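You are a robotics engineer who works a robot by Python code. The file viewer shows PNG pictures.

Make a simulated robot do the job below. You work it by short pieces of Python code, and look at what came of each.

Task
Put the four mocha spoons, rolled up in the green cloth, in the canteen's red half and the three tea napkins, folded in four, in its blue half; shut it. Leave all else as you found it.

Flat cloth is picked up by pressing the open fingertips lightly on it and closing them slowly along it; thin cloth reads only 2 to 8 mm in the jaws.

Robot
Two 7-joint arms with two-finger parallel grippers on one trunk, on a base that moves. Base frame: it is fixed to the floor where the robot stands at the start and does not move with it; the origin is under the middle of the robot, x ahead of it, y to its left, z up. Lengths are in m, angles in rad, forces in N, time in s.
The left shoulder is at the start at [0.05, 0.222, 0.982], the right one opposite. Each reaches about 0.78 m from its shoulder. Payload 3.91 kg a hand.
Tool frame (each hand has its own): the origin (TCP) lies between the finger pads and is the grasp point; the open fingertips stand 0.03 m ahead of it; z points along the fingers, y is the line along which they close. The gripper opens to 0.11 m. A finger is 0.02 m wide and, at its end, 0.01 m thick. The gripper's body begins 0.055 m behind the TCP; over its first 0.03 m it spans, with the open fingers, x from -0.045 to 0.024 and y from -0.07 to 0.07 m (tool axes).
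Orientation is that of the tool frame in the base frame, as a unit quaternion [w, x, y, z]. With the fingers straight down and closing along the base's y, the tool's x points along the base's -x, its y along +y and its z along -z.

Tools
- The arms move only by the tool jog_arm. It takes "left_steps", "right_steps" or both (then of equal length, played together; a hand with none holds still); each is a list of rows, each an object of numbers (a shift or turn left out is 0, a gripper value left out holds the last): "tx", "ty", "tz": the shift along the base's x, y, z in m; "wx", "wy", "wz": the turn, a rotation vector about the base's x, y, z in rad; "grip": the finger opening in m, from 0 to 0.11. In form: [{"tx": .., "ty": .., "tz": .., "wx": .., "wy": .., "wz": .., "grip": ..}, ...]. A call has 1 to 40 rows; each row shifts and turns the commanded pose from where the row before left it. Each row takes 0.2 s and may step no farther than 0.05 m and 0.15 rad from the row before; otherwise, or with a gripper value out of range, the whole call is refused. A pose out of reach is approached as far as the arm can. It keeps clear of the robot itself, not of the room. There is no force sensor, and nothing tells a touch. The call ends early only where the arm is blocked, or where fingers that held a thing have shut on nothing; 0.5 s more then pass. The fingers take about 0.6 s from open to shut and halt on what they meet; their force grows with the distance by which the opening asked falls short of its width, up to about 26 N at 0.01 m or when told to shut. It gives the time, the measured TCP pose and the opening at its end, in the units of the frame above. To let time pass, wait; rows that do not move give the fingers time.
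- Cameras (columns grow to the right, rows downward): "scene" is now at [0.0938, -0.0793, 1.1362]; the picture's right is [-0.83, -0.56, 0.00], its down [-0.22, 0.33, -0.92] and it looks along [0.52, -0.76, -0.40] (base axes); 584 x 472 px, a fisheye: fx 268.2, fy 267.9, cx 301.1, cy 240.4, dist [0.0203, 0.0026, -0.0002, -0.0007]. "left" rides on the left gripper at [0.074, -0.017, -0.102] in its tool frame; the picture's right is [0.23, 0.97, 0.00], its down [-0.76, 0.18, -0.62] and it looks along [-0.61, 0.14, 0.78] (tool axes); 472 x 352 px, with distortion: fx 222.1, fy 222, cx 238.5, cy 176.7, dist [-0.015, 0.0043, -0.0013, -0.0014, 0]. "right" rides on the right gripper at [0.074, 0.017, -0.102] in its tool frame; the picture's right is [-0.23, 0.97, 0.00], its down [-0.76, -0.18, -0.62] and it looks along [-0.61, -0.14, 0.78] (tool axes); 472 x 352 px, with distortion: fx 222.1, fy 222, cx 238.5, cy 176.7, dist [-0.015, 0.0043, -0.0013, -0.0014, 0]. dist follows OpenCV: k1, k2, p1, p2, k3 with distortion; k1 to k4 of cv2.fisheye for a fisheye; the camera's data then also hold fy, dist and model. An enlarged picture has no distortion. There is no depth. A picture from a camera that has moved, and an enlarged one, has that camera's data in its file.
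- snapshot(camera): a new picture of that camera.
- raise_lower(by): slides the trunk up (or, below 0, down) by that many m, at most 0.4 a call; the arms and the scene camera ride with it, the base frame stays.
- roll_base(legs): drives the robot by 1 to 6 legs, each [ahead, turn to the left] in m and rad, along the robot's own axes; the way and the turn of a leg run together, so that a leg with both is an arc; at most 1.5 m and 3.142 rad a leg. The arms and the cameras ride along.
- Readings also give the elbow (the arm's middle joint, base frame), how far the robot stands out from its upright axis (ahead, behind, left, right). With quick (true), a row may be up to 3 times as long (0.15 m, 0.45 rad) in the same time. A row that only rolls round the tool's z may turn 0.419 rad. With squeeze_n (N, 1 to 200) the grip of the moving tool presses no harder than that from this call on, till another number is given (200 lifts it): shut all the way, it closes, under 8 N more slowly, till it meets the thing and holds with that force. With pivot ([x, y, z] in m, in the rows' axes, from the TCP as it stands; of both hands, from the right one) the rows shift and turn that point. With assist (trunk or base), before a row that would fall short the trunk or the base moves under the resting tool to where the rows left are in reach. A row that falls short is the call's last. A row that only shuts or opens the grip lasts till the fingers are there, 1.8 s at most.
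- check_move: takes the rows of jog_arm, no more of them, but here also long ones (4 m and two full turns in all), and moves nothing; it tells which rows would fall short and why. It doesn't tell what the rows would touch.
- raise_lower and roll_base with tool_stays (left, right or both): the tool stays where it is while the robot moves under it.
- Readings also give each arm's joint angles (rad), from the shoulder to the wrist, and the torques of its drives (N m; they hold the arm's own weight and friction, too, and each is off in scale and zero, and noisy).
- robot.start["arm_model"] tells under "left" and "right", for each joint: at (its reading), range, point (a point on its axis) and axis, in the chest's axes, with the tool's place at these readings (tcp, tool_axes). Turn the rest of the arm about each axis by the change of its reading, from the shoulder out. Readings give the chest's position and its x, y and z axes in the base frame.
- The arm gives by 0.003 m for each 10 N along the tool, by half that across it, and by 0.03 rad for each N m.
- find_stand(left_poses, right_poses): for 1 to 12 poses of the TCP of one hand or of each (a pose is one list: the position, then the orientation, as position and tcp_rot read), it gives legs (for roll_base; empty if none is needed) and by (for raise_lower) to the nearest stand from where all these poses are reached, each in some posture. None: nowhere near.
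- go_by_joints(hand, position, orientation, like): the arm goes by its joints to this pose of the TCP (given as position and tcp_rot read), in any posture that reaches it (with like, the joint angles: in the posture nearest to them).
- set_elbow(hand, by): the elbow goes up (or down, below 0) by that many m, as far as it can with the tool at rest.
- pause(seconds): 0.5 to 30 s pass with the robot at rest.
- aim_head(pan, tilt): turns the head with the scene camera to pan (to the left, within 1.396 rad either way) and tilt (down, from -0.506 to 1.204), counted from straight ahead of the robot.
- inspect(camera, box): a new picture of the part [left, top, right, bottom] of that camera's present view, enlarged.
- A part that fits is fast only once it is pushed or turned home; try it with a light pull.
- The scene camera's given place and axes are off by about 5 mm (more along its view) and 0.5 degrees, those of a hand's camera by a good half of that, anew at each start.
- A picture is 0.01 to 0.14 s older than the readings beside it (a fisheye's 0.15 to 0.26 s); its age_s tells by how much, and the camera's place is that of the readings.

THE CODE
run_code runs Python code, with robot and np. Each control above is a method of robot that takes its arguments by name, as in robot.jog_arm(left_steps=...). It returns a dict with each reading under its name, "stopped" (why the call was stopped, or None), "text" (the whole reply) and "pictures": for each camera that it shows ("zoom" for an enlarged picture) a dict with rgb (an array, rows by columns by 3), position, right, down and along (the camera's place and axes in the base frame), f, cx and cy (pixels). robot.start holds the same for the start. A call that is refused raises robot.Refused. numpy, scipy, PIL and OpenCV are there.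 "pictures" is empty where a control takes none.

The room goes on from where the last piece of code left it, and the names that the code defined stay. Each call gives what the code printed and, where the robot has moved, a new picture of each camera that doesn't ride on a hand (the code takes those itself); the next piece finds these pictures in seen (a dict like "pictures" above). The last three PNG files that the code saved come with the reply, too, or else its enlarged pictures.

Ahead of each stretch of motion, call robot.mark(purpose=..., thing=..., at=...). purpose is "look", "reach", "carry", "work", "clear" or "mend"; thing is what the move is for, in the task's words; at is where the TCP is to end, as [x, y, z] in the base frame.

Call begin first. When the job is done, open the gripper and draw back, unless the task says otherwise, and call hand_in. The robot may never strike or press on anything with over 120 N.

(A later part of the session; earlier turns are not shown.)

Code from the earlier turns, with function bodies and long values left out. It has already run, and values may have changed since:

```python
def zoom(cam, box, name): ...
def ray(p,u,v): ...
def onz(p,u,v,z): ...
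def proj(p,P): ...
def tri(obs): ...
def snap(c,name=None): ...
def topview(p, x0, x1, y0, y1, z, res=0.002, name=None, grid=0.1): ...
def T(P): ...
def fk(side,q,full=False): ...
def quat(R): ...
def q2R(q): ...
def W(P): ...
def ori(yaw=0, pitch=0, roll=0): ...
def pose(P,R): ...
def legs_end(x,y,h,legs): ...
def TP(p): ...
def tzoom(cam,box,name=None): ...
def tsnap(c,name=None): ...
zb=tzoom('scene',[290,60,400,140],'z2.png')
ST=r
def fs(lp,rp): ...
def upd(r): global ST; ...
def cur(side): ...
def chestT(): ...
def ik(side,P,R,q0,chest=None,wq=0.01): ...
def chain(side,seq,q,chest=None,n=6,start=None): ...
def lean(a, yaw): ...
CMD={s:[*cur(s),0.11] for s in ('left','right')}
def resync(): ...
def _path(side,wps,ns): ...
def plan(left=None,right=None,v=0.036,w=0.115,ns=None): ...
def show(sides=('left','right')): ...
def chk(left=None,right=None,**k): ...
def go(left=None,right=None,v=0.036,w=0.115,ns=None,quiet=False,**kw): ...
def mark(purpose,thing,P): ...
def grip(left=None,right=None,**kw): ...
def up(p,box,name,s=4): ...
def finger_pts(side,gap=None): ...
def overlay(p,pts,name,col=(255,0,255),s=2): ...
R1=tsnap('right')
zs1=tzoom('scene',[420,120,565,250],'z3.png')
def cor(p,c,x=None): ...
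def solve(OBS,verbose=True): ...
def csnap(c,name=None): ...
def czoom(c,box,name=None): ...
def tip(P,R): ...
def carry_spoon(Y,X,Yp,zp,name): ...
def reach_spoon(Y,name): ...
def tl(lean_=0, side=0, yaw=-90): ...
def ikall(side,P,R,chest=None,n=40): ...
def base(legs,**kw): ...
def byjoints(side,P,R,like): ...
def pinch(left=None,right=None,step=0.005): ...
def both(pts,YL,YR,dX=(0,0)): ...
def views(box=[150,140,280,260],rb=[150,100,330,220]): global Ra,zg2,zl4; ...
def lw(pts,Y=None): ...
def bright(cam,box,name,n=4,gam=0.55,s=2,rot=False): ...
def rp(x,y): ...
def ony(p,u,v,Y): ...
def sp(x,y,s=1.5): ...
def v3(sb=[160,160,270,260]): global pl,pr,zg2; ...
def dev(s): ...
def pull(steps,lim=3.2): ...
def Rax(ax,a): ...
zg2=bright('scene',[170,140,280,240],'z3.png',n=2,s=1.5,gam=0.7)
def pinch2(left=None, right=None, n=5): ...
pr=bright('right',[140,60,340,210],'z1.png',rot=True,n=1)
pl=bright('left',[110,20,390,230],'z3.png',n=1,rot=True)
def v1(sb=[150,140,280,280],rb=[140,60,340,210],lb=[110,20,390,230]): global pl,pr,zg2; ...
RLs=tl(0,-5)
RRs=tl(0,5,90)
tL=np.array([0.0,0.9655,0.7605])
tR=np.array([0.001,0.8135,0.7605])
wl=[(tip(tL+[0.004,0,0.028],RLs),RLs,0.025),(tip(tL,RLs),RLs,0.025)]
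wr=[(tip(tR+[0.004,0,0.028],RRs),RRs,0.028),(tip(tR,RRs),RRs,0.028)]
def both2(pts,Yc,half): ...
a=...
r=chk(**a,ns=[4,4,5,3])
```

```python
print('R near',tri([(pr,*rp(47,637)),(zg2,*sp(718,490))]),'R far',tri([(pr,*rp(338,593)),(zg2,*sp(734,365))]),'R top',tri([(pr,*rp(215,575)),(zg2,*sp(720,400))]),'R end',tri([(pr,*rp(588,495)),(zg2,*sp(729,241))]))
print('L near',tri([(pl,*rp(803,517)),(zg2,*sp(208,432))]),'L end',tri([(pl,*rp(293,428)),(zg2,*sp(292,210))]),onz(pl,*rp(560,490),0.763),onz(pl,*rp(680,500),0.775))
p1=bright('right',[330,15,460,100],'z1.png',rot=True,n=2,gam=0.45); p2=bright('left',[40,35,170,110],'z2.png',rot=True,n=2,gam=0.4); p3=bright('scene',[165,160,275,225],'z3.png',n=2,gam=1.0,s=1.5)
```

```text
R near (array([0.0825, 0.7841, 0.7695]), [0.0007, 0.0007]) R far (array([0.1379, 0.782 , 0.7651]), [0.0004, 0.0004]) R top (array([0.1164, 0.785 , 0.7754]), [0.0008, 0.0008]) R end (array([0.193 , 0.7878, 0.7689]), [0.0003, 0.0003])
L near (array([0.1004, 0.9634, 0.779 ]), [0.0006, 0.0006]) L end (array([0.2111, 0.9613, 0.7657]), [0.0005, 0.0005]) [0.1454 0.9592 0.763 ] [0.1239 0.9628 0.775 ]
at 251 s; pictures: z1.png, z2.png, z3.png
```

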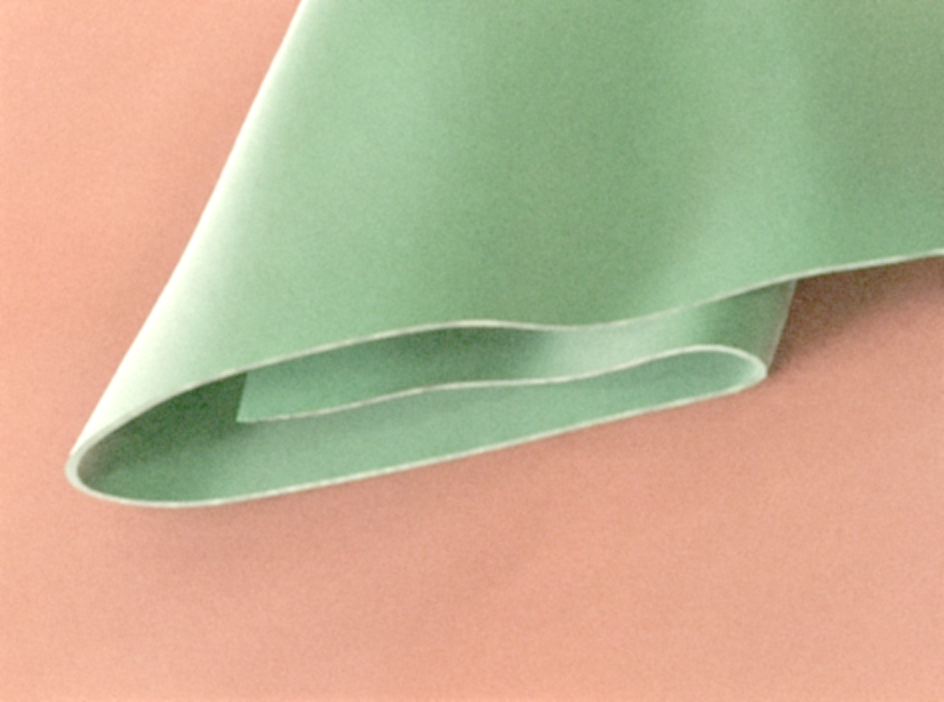

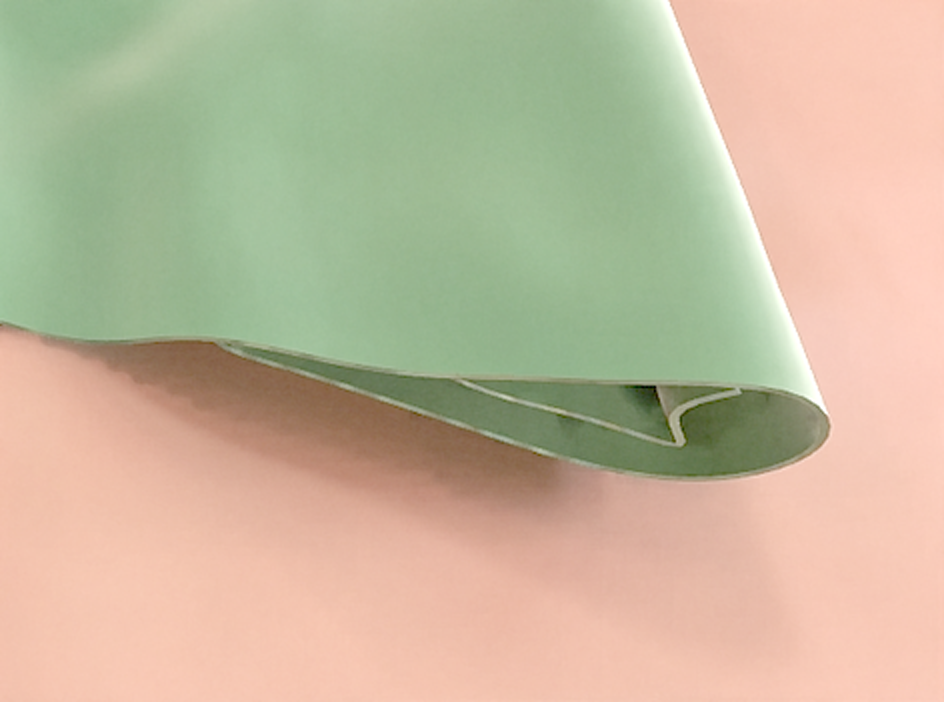

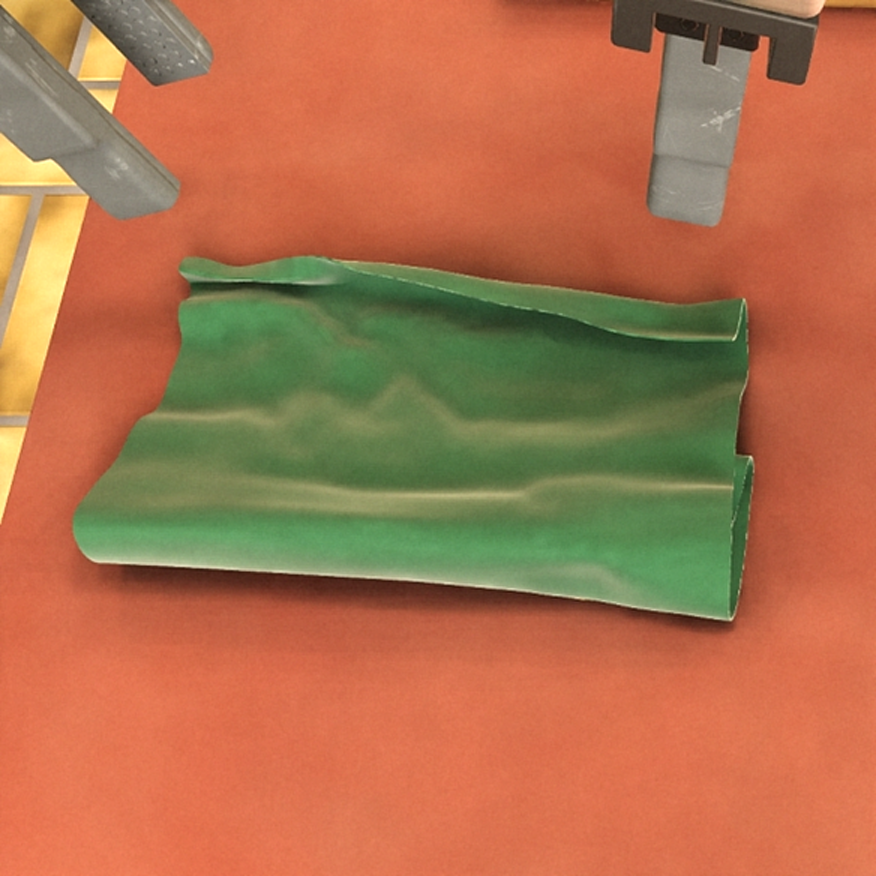

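```python
RLe=Rax('z',-5)@tl(0,-3); RRe=Rax('z',-5)@tl(0,3,90); e=np.array([np.cos(np.radians(-5)),np.sin(np.radians(-5)),0])
cL=np.array([0.1235,0.9605,0.762]); cR=np.array([0.1085,0.7885,0.762])
wl=[(tip(cL+[0.006,0,0.034],RLe),RLe,0.063),(tip(cL,RLe),RLe,0.063)]; wr=[(tip(cR+[0.006,0,0.034],RRe),RRe,0.066),(tip(cR,RRe),RRe,0.066)]
r=chk(left=wl,right=wr,ns=[4,3]); assert 'every row' in r['text']
mark('reach',"roll of spoons in the green cloth",wl[-1][0])
go(left=wl,right=wr,ns=[4,3])
pl=bright('left',[110,20,390,230],'z2.png',n=1,rot=True)
mark('work',"roll of spoons in the green cloth (round it up)",tip(cL+e*0.027,RLe))
go(left=[(tip(cL+e*0.0175+[0,-0.001,0],RLe),RLe,0.028)],right=[(tip(cR+e*0.019+[0,0.002,0],RRe),RRe,0.028)],ns=[8],squeeze_n=12)
pr=bright('right',[140,60,340,210],'z1.png',rot=True,n=1); pl=bright('left',[140,60,340,210],'z3.png',n=1,rot=True)
```

```text
7 rows: every row is in reach
  !! ["left joints allow a turn about the tool's z of: [2.094, -3.84]", "right joints allow a turn about the tool's z of: [3.491, -2.967]"]
t 252.6 rows 7
  left P [0.1236 0.9619 0.7926] dP [ 0.  -0.1  0.6] dR 0.003 gap 0.0633 q [ 1.4   1.07 -1.83  1.87  1.4  -1.17 -0.83] tau [13.98, 0.46, 3.46, 0.37, 0.01, -0.04, 0.02]
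  right P [0.1078 0.7864 0.7922] dP [-0.6 -0.5  0.2] dR 0.002 gap 0.0661 q [ 1.28 -0.05 -1.7   1.37  1.31 -1.35 -0.02] tau [11.38, -1.87, 5.89, 2.03, -0.12, 0.19, 0.04]
  !! ["left joints allow a turn about the tool's z of: [2.094, -3.84]", "right joints allow a turn about the tool's z of: [3.665, -2.793]"]
t 259.5 rows 8
  left P [0.1414 0.9589 0.7927] dP [ 0.3 -0.6  0.7] dR 0.001 gap 0.0283 q [ 1.4   1.02 -1.81  1.79  1.43 -1.18 -0.86] tau [14.99, 0.8, 3.6, 0.32, 0.01, -0.04, 0.06]
  right P [0.1271 0.7864 0.7918] dP [-0.2 -0.8 -0.2] dR 0.005 gap 0.0273 q [ 1.28 -0.07 -1.68  1.29  1.32 -1.35 -0.09] tau [11.79, -2.01, 5.86, 1.51, -0.04, 0.1, 0.0]
at 260 s; pictures: scene, z2.png, z1.png, z3.png
```

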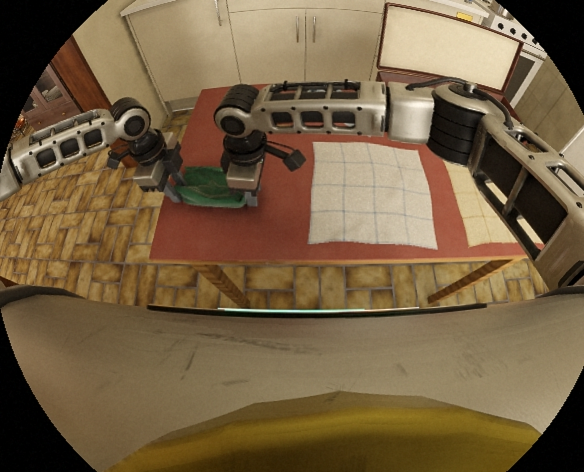

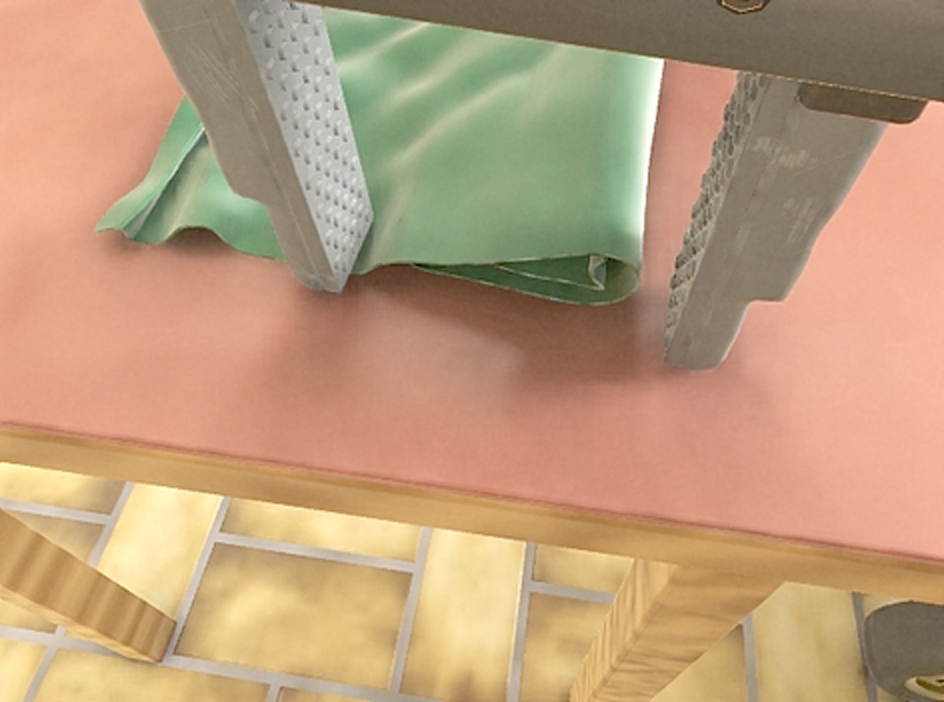

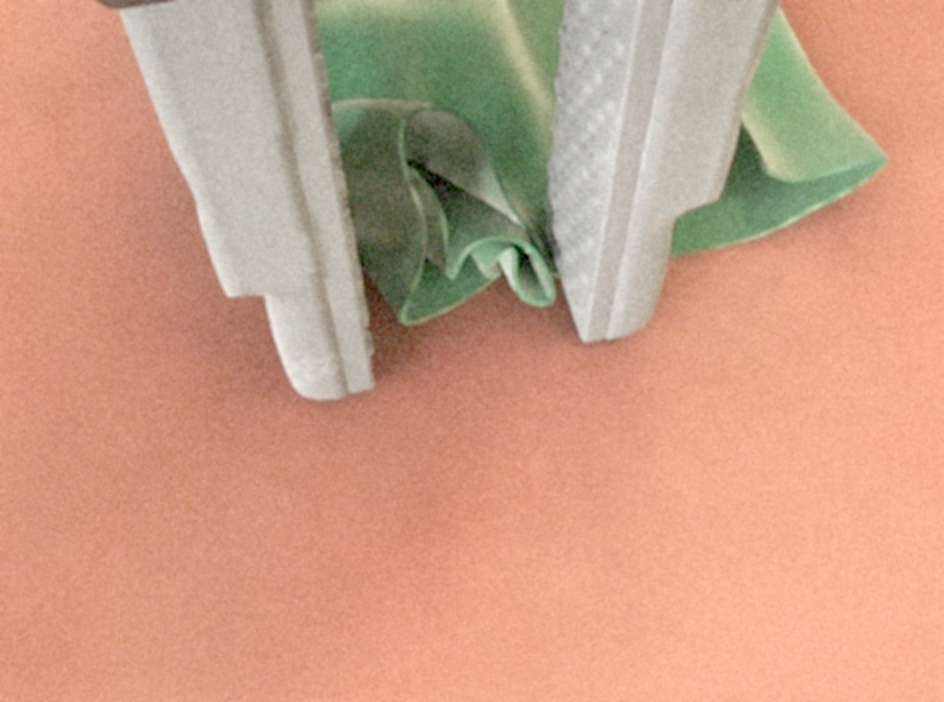

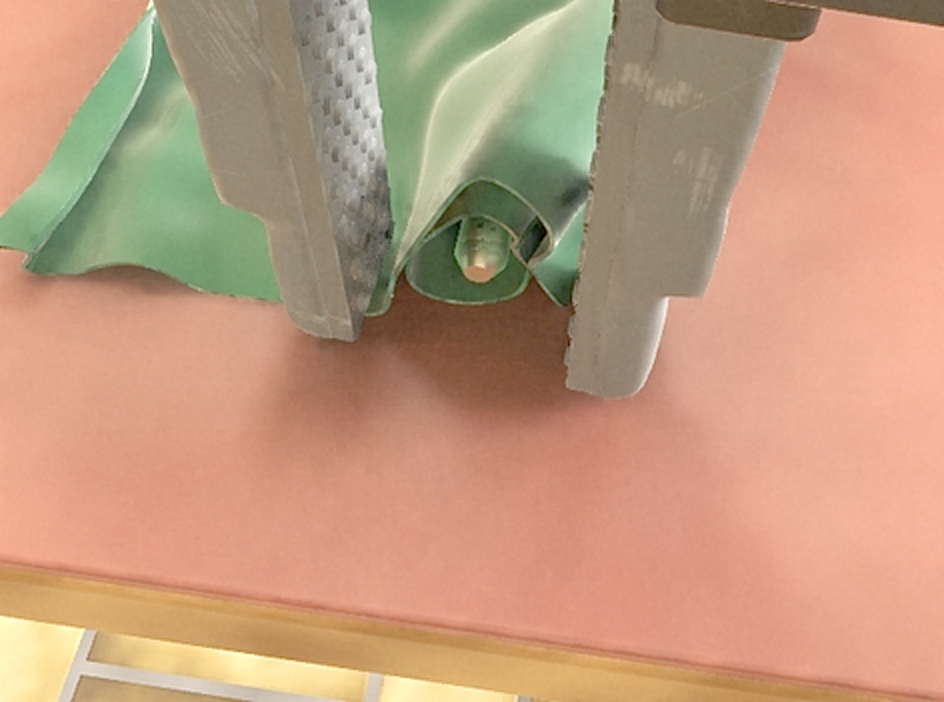

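```python
for z in (0.766,0.769): print('finial tip',onz(pl,*rp(478,272),z))
print('edge L',onz(pl,*rp(480,303),0.7615),'edge R',onz(pr,*rp(410,322),0.7615),onz(pr,*rp(545,303),0.7615))
tL=CMD['left'][0]+CMD['left'][1]@[0,0,0.03]; tR=CMD['right'][0]+CMD['right'][1]@[0,0,0.03]; print(tL,tR)
go(left=[(tip(tL+[0.001,0,0],RLe),RLe,0.024)],right=[(tip(tR+[0.001,0.006,0],RRe),RRe,0.026)],ns=[2],squeeze_n=7)
grip(left=0.0,right=0.0)
pr=bright('right',[140,60,340,210],'z1.png',rot=True,n=1); pl=bright('left',[140,60,340,210],'z2.png',n=1,rot=True); zg2=bright('scene',[160,150,270,230],'z3.png',n=1,gam=0.8,s=1.5)
```

```text
finial tip [0.1421 0.9526 0.766 ]
finial tip [0.1419 0.9547 0.769 ]
edge L [0.1415 0.9548 0.7615] edge R [0.1182 0.789  0.7615] [0.1374 0.7858 0.7615]
[0.1409 0.958  0.762 ] [0.1274 0.7888 0.762 ]
  !! ["left joints allow a turn about the tool's z of: [2.094, -3.84]", "right joints allow a turn about the tool's z of: [3.491, -2.793]"]
t 260.6 rows 2
  left P [0.1422 0.9589 0.7928] dP [ 0.2 -0.6  0.8] dR 0.001 gap 0.0231 q [ 1.4   1.02 -1.81  1.79  1.43 -1.18 -0.86] tau [14.88, 0.67, 3.68, 0.29, 0.05, -0.05, 0.04]
  right P [0.1279 0.7931 0.7918] dP [-0.4 -0.2 -0.2] dR 0.005 gap 0.0266 q [ 1.28 -0.09 -1.68  1.26  1.32 -1.35 -0.1 ] tau [11.76, -1.78, 5.84, 1.81, -0.03, 0.18, 0.02]
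  left P [0.1423 0.9587 0.7933] dP [ 0.2 -0.8  1.3] dR 0.001 gap 0.0088 q [ 1.4   1.02 -1.81  1.79  1.43 -1.18 -0.86] tau [15.38, 1.53, 3.66, 0.04, 0.05, -0.1, 0.0]
  right P [0.1277 0.7929 0.7921] dP [-0.6 -0.4  0.1] dR 0.005 gap 0.0042 q [ 1.28 -0.09 -1.68  1.26  1.32 -1.35 -0.1 ] tau [11.92, -1.79, 5.72, 1.67, -0.03, 0.14, 0.0]
at 264 s; pictures: scene, z1.png, z2.png, z3.png
```

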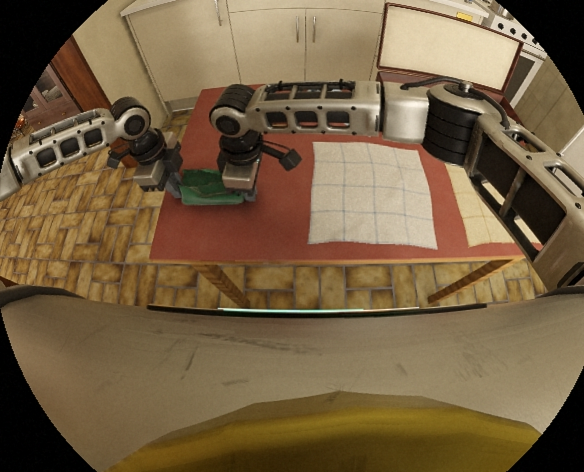

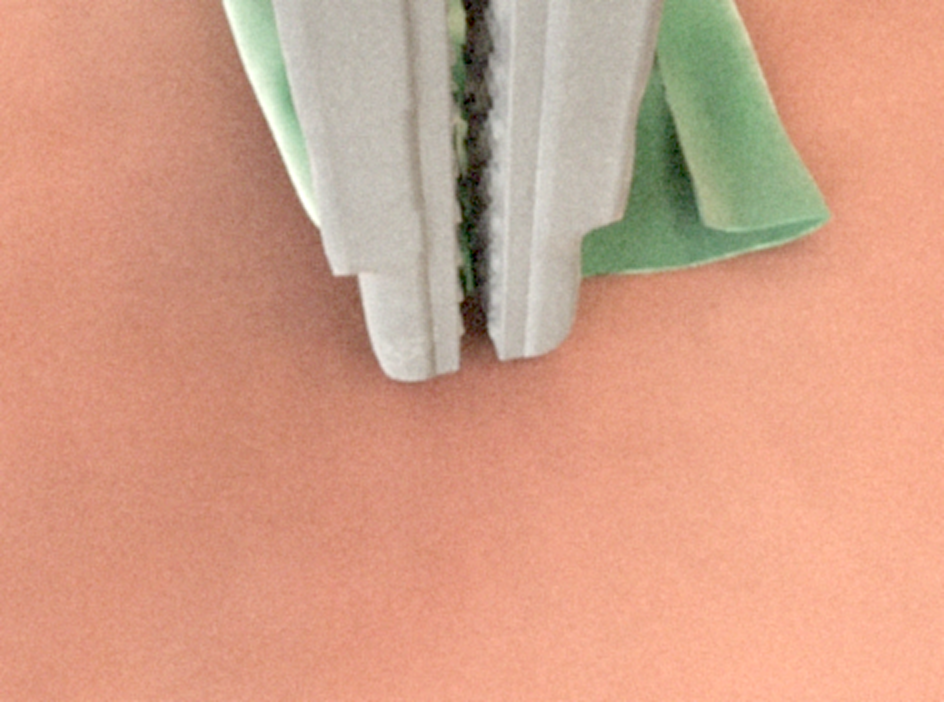

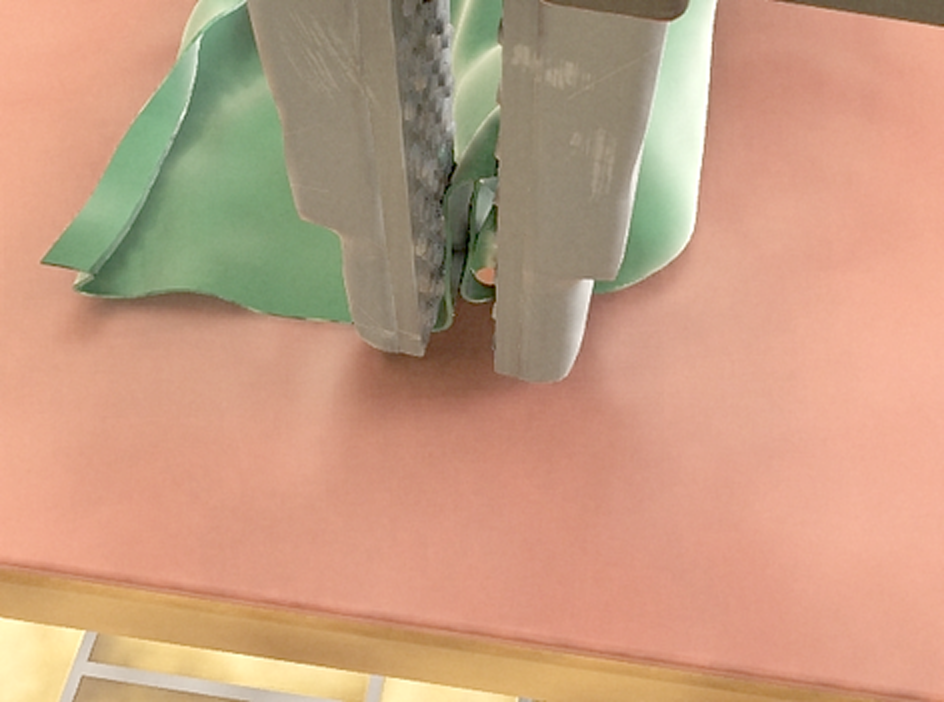

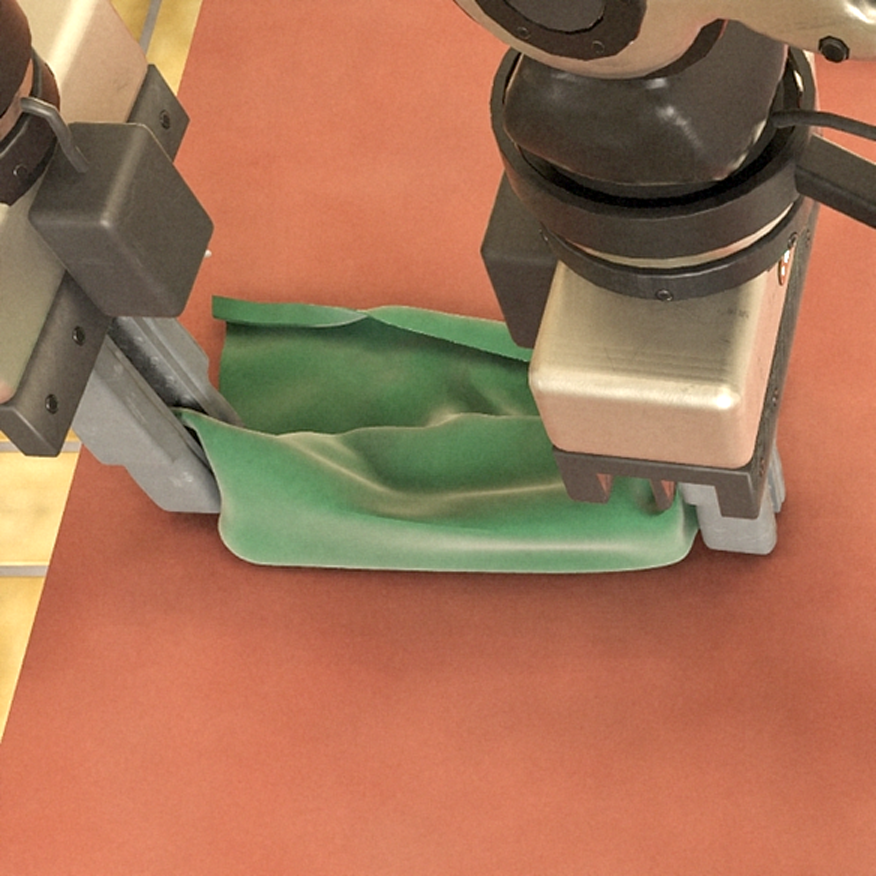

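```python
La=csnap('left'); Ra=csnap('right')
up(La,[0,0,472,352],'z1.png',s=2); up(Ra,[0,0,472,352],'z2.png',s=2)
zc=czoom('scene',[365,0,545,160],'z3.png')
```

```text
at 265 s; pictures: z1.png, z2.png, z3.png
```

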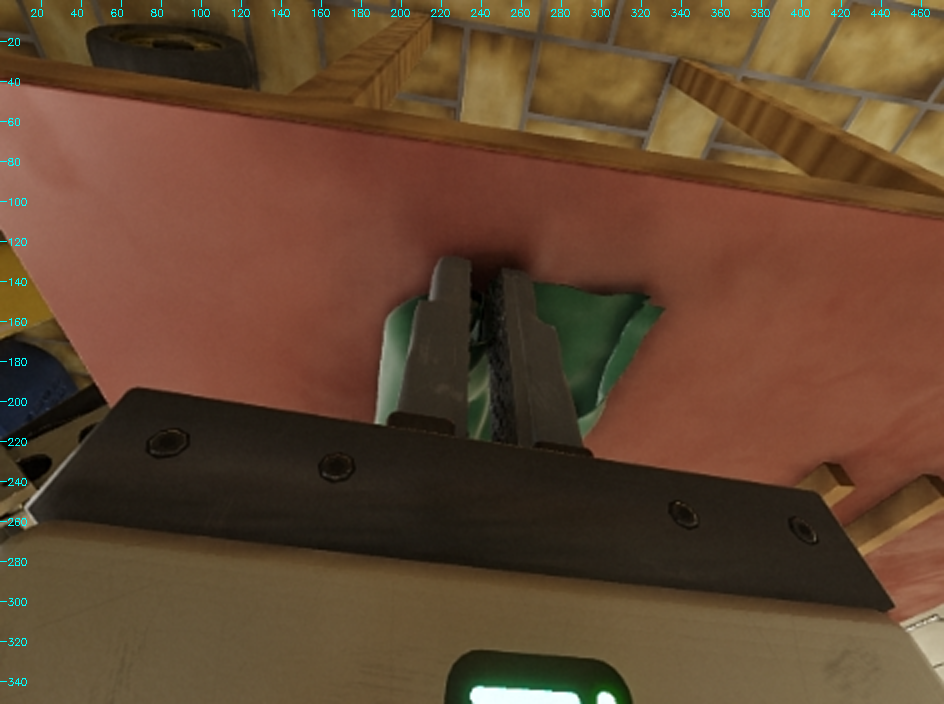

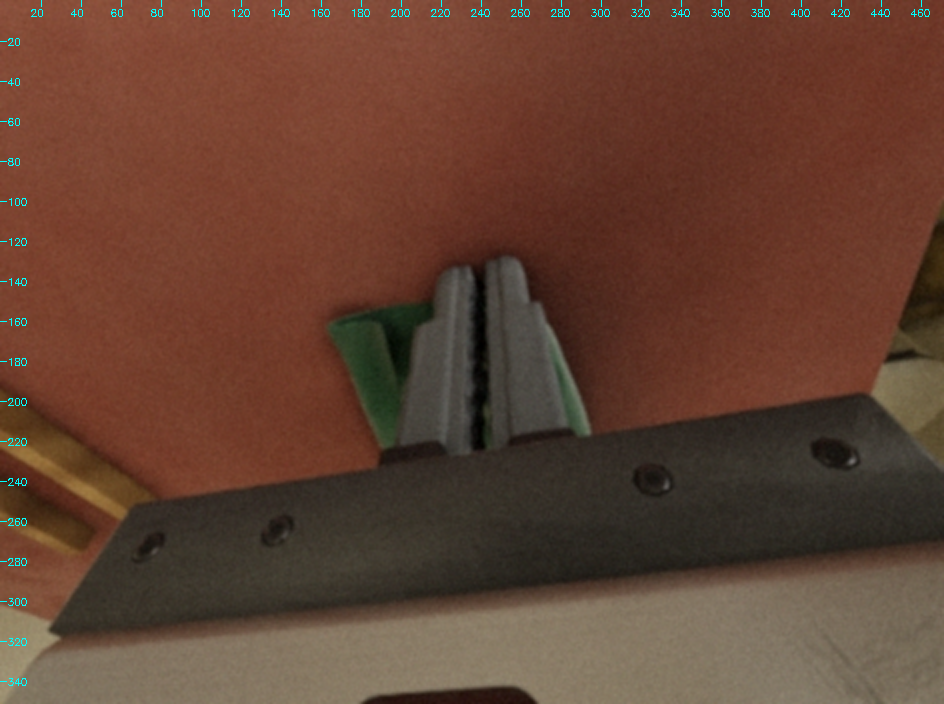

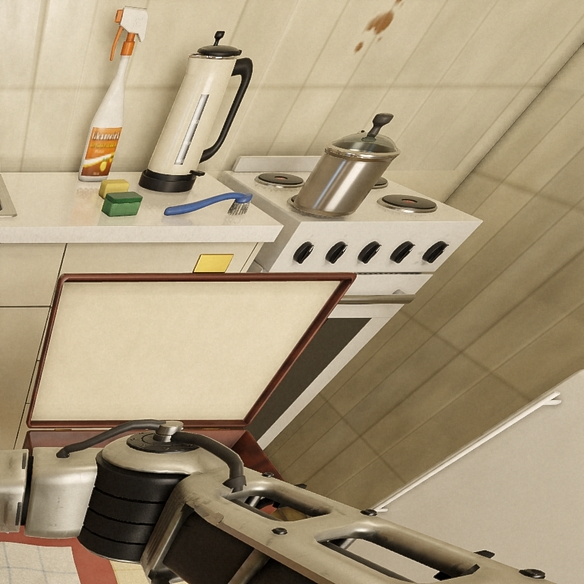

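```python
a1=cor(zs1,'scene'); a2=cor(zb,'scene'); R1c=cor(R1,'right')
print('foot NR',onz(a1,300,216,0.76),'foot NL',onz(a2,452,443,0.76))
for z in (0.832,0.838):
    print(z,'NR',onz(a1,357,166,z),'FR',onz(a1,288,64,z),'NL',onz(a2,497,322,z),'FL',onz(a2,443,92,z),'divN',onz(a1,146,165,z),'divF',onz(a1,103,73,z))
print('floor far',[onz(a1,*uv,0.768) for uv in [(128,117),(239,117),(77,117)]],onz(a2,478,214,0.768))
print('lid',[onz(zc,*uv,1.025) for uv in [(60,275),(355,275),(213,256)]])
# legs, from the left camera's picture at the near-corner pinch
z=czoom('left',[110,20,390,230]); P,R=cur('left'); P0=np.array([0.0028,0.9676,0.7916]); R0=tl(0,-5); M=R0@R.T
z=dict(z); z['position']=P0+M@(z['position']-P)
for k in ('right','down','along'): z[k]=M@z[k]
for n,xy,Y in [('knee L axis',(770,480),0.685+0.185),('knee R axis',(768,192),0.685-0.11),('knee L front',(690,400),0.685+0.15),('thigh L',(940,290),0.685+0.12),('thigh L2',(800,330),0.685+0.12),('thigh R',(800,90),0.685-0.12)]: print(n,ony(z,*rp(*xy),Y))
```

```text
foot NR [0.3315 0.0205 0.76  ] foot NL [0.3254 0.4767 0.76  ]
0.832 NR [0.3227 0.0304 0.832 ] FR [0.5127 0.027  0.832 ] NL [0.3231 0.4771 0.832 ] FL [0.5139 0.4783 0.832 ] divN [0.3247 0.262  0.832 ] divF [0.4947 0.2634 0.832 ]
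0.838 NR [0.3143 0.0407 0.838 ] FR [0.5014 0.0374 0.838 ] NL [0.3147 0.4804 0.838 ] FL [0.5025 0.4816 0.838 ] divN [0.3163 0.2687 0.838 ] divF [0.4836 0.2701 0.838 ]
floor far [array([0.5122, 0.1855, 0.768 ]), array([0.5118, 0.0343, 0.768 ]), array([0.5124, 0.2551, 0.768 ])] [0.5101 0.4383 0.768 ]
lid [array([0.5622, 0.4821, 1.025 ]), array([0.5576, 0.0332, 1.025 ]), array([0.637 , 0.2191, 1.025 ])]
knee L axis [-0.1207  0.87    0.4964]
knee R axis [-0.1446  0.575   0.4136]
knee L front [-0.0764  0.835   0.4978]
thigh L [-0.1734  0.805   0.5974]
thigh L2 [-0.1247  0.805   0.5431]
thigh R [-0.1406  0.565   0.5201]
at 265 s; pictures: 492_zoom.png
```

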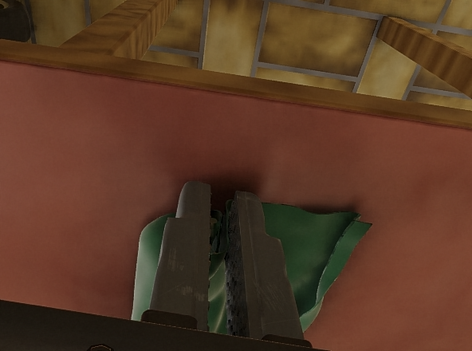

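```python
def tipnow(s): return CMD[s][0]+CMD[s][1]@np.array([0,0,0.03])
tL,tR=tipnow('left'),tipnow('right'); print(tL,tR,np.linalg.norm(tL-tR))
mark('carry',"roll of spoons in the green cloth",tip([0.42,0.446,0.785],tl(20)))
go(left=[(tip(tL+[-0.004,-0.001,0.048],RLe),RLe,None)],right=[(tip(tR+[-0.004,0.001,0.048],RRe),RRe,None)],ns=[8],squeeze_n=13)
pr=bright('right',[140,60,340,210],'z1.png',rot=True,n=1); pl=bright('left',[140,60,340,210],'z2.png',n=1,rot=True); zg2=bright('scene',[150,150,270,240],'z3.png',n=1,gam=0.8,s=1.5)
```

```text
[0.1419 0.958  0.762 ] [0.1284 0.7948 0.762 ] 0.16368885239010475
  !! ["left joints allow a turn about the tool's z of: [2.094, -3.84]", "right joints allow a turn about the tool's z of: [3.142, -2.967]"]
t 267.3 rows 8
  left P [0.1383 0.958  0.8412] dP [ 0.2 -0.5  1.2] dR 0.001 gap 0.0021 q [ 1.51  1.07 -1.8   1.87  1.5  -1.28 -0.84] tau [14.61, 0.23, 3.9, 0.09, 0.04, -0.09, 0.01]
  right P [0.1242 0.7943 0.8399] dP [-0.1  0.  -0.1] dR 0.005 gap 0.0038 q [ 1.36 -0.08 -1.64  1.34  1.39 -1.43 -0.05] tau [12.39, -1.35, 6.46, 1.59, 0.03, 0.02, 0.01]
at 268 s; pictures: scene, z1.png, z2.png, z3.png
```

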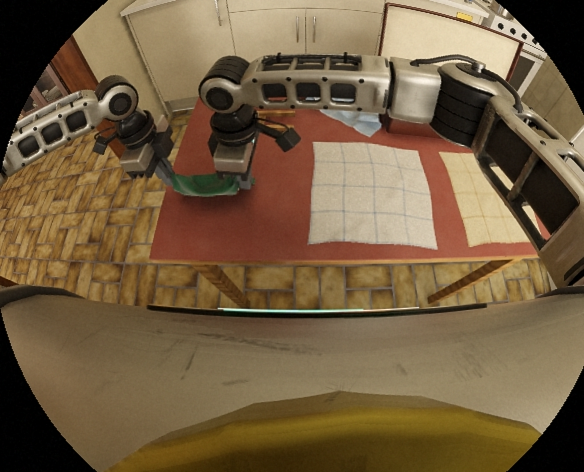

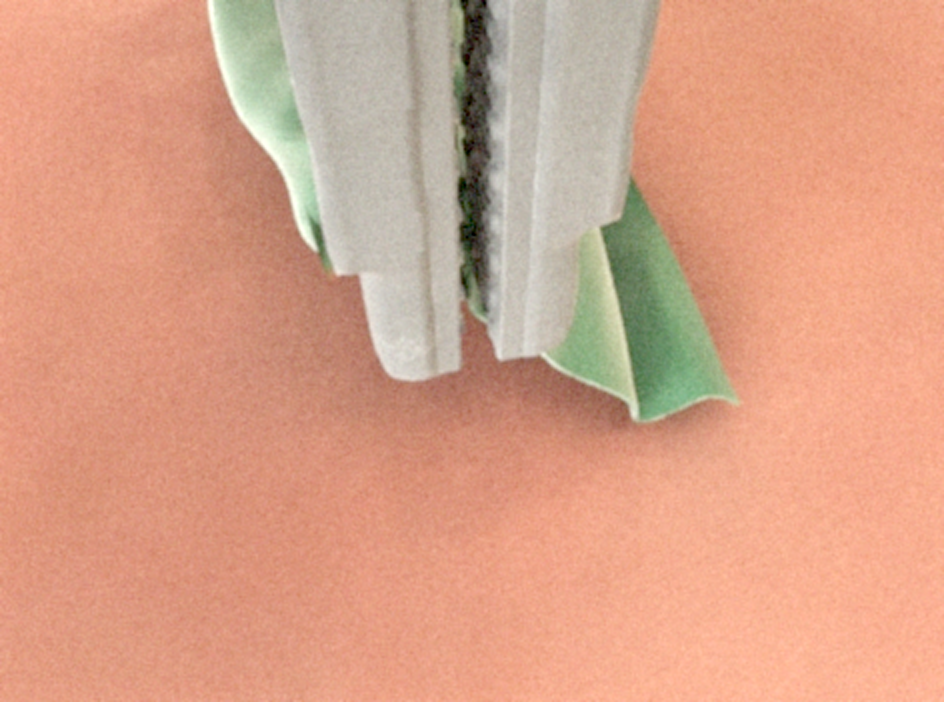

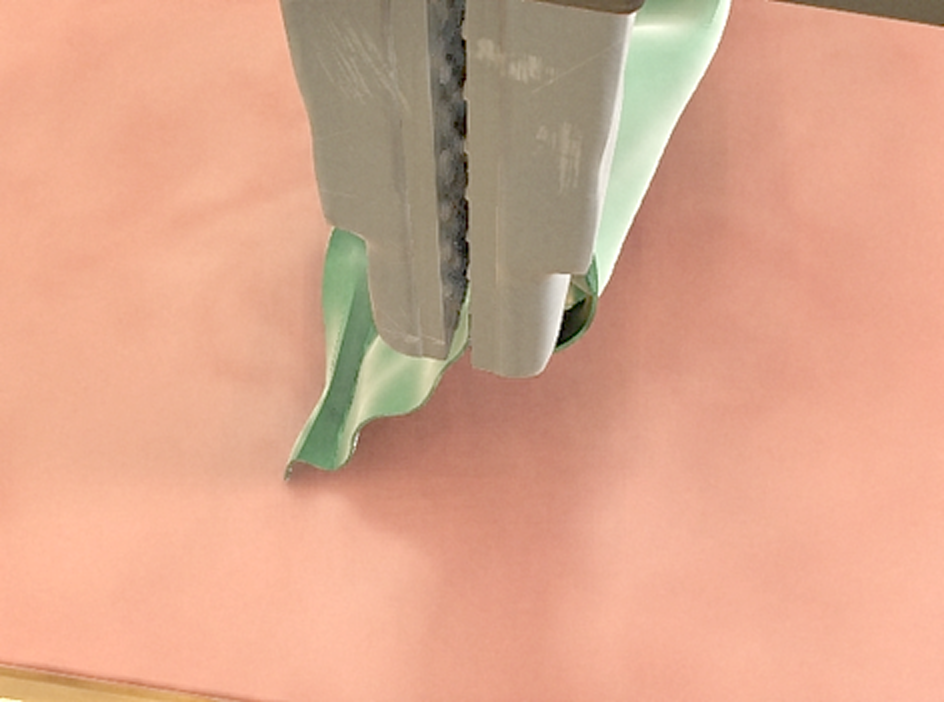

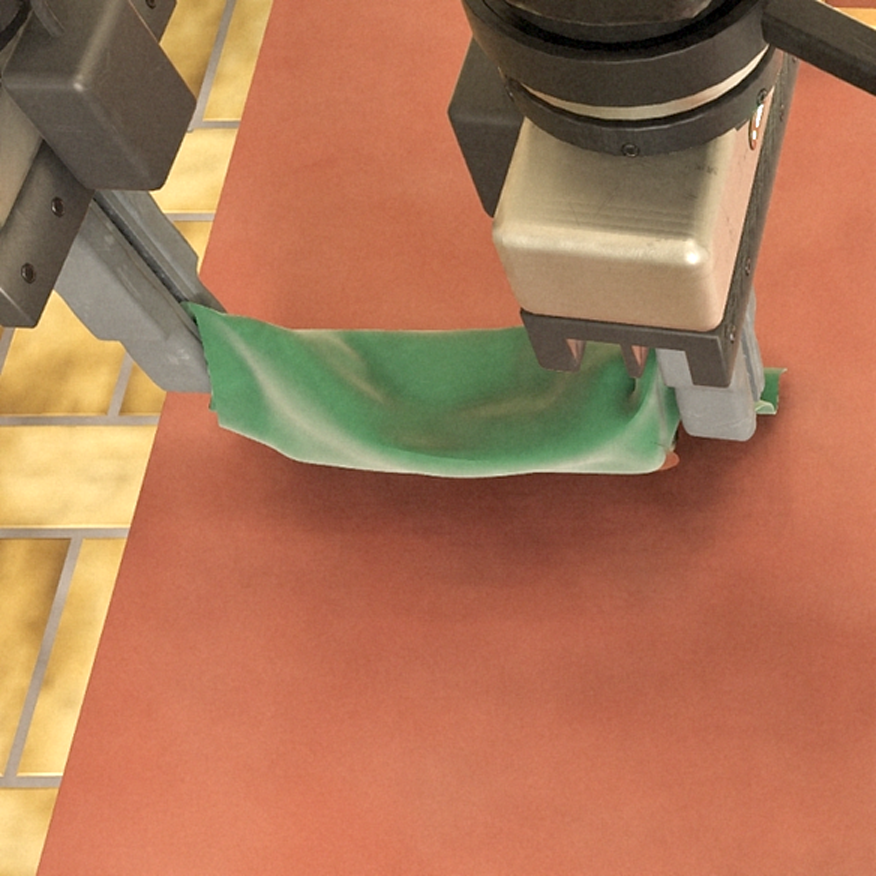

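```python
import inspect as _i
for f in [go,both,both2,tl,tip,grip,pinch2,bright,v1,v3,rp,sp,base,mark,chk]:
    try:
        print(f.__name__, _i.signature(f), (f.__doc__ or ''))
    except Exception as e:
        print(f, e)
print(tipnow('left'),tipnow('right'))
print(CMD)
print(RLe,RRe)
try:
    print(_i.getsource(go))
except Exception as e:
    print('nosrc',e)
```

```text
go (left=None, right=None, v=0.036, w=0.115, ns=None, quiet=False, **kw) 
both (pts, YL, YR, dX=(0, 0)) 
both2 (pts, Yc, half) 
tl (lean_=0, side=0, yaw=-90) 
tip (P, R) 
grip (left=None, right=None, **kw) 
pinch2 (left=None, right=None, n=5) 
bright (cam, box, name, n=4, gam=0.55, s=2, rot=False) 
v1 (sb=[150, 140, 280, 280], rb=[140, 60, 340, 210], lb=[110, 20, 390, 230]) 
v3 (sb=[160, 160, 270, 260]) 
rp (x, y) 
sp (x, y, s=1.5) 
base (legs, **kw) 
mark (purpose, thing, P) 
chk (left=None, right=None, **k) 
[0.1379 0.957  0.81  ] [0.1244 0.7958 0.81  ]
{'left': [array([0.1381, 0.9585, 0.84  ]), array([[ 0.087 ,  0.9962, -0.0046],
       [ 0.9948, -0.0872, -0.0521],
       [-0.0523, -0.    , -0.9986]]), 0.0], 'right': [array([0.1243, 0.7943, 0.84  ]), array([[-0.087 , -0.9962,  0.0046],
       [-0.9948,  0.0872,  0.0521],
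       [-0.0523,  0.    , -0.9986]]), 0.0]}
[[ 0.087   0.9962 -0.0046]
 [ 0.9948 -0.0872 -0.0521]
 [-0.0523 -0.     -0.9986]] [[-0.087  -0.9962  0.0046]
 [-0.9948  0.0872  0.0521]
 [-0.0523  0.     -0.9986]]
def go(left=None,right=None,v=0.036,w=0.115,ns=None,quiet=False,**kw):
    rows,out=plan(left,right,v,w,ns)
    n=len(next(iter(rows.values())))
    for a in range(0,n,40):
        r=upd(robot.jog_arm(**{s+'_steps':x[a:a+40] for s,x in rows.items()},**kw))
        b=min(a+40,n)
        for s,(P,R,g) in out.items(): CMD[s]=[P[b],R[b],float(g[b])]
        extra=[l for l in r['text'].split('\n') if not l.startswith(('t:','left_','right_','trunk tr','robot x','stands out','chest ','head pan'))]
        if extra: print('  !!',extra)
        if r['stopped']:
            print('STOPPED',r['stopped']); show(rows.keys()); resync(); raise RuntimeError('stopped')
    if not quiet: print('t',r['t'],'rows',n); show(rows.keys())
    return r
at 268 s; pictures: none, as the robot has not moved
```

```python
ps=csnap('scene','z3')
pr=bright('right',[60,20,420,300],'z1',n=2)
pl=bright('left',[60,20,420,300],'z2',n=2)
print(ST.get('left_gap'),ST.get('right_gap'), [k for k in ST.keys()])
```

```text
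Traceback (most recent call last):
  File "code96", line 1, in <module>
    ps=csnap('scene','z3')
  File "code20", line 4, in csnap
    def csnap(c,name=None): return cor(tsnap(c,name),c)
                                       ~~~~~^^^^^^^^
  File "code10", line 12, in tsnap
    def tsnap(c,name=None): return TP(snap(c,name))
                                      ~~~~^^^^^^^^
  File "code3", line 44, in snap
    if name: Image.fromarray(p['rgb']).save(name)
             ~~~~~~~~~~~~~~~~~~~~~~~~~~~~~~^^^^^^
ValueError: unknown file extension:
at 268 s; pictures: none, as the robot has not moved
```

```python
pr=bright('right',[60,20,420,290],'z1.png',n=2,rot=True)
pl=bright('left',[60,20,420,290],'z2.png',n=2,rot=True)
zg2=bright('scene',[130,150,330,310],'z3.png',n=2,s=1.5,gam=0.7)
show()
```

```text
left P [0.1383 0.958  0.8412] dP [ 0.2 -0.5  1.2] dR 0.001 gap 0.0021 q [ 1.51  1.07 -1.8   1.87  1.5  -1.28 -0.84] tau [14.61, 0.23, 3.9, 0.09, 0.04, -0.09, 0.01]
  right P [0.1242 0.7943 0.8399] dP [-0.1  0.  -0.1] dR 0.005 gap 0.0038 q [ 1.36 -0.08 -1.64  1.34  1.39 -1.43 -0.05] tau [12.39, -1.35, 6.46, 1.59, 0.03, 0.02, 0.01]
at 268 s; pictures: z1.png, z2.png, z3.png
```

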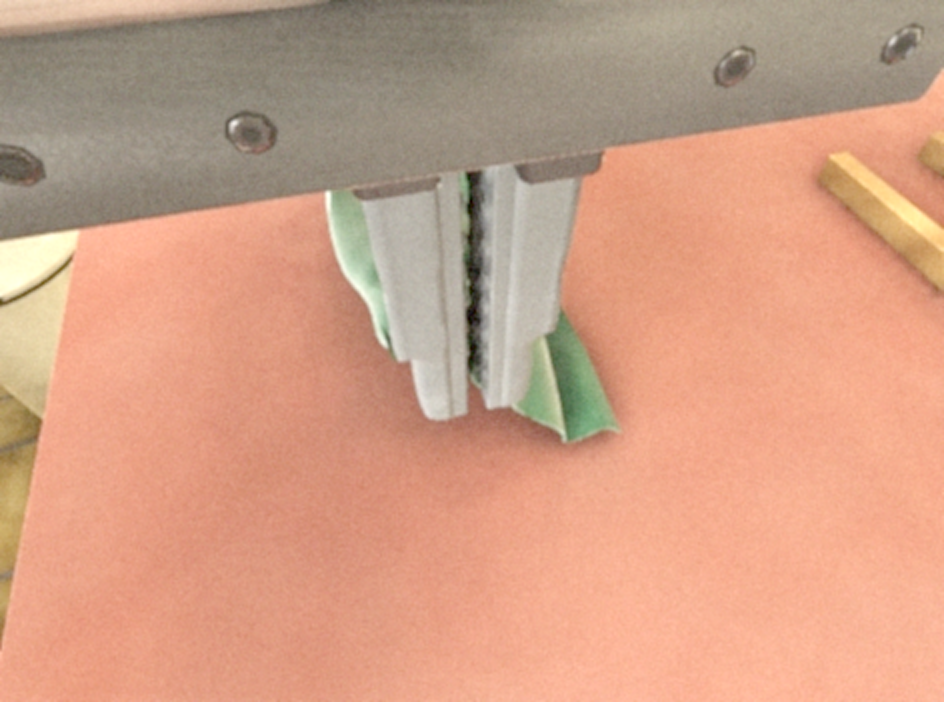

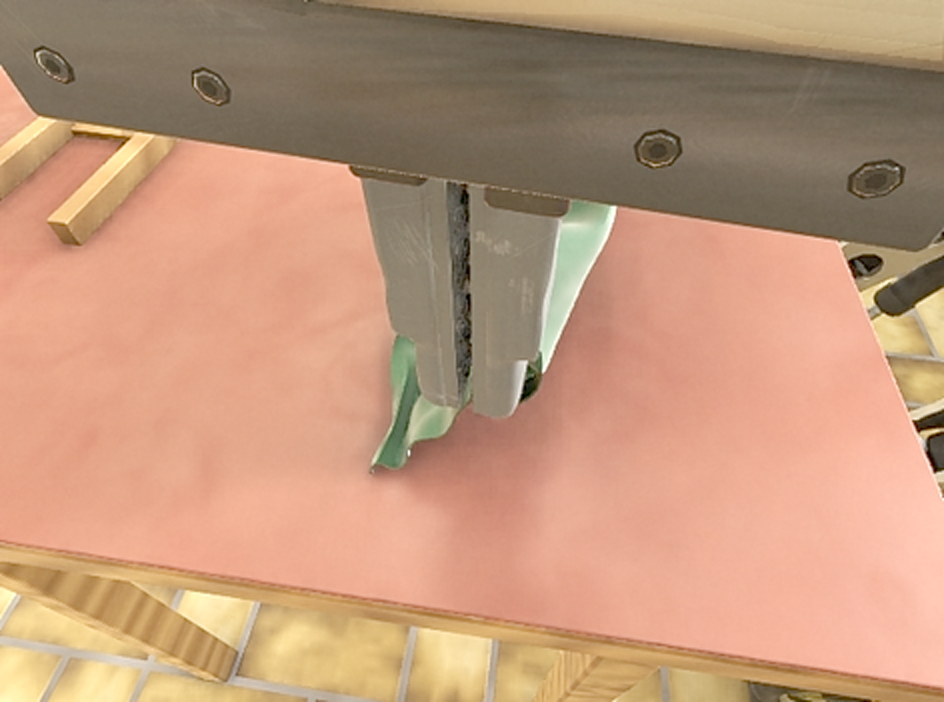

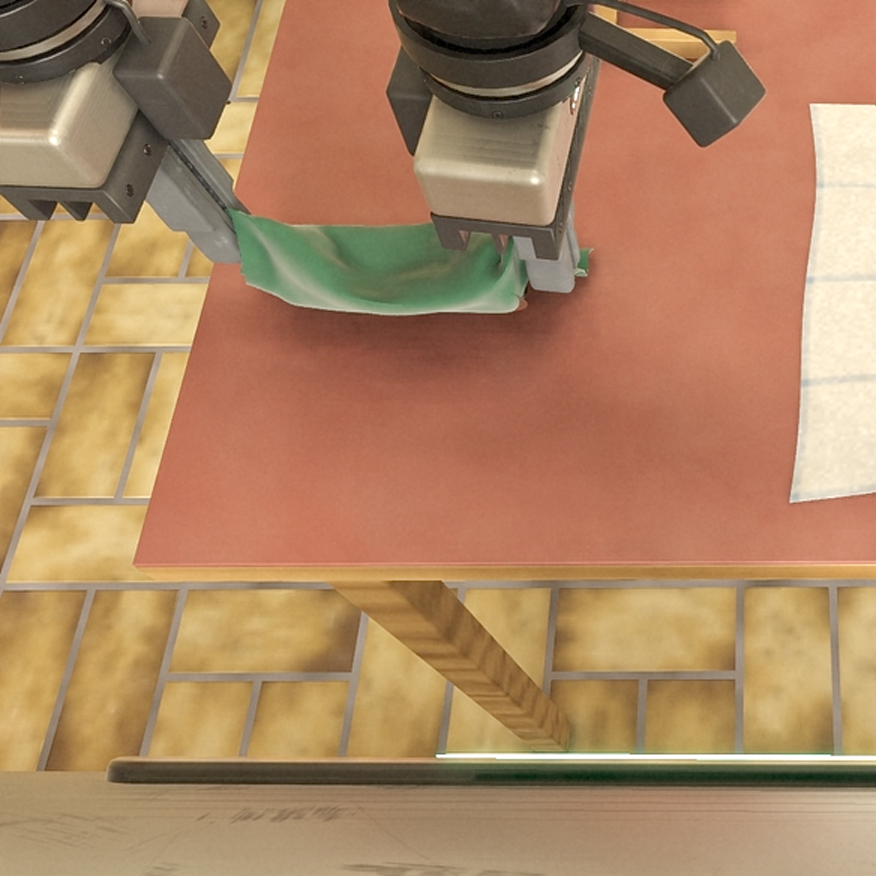

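```python
zg2=bright('scene',[175,185,275,245],'z3.png',n=4,s=1.5,gam=0.6)
pr=bright('right',[170,90,300,190],'z1.png',n=4,rot=True)
pl=bright('left',[190,90,320,190],'z2.png',n=4,rot=True)
print(zg2['rgb'].shape)
```

```text
(584, 584, 3)
at 268 s; pictures: z3.png, z1.png, z2.png
```

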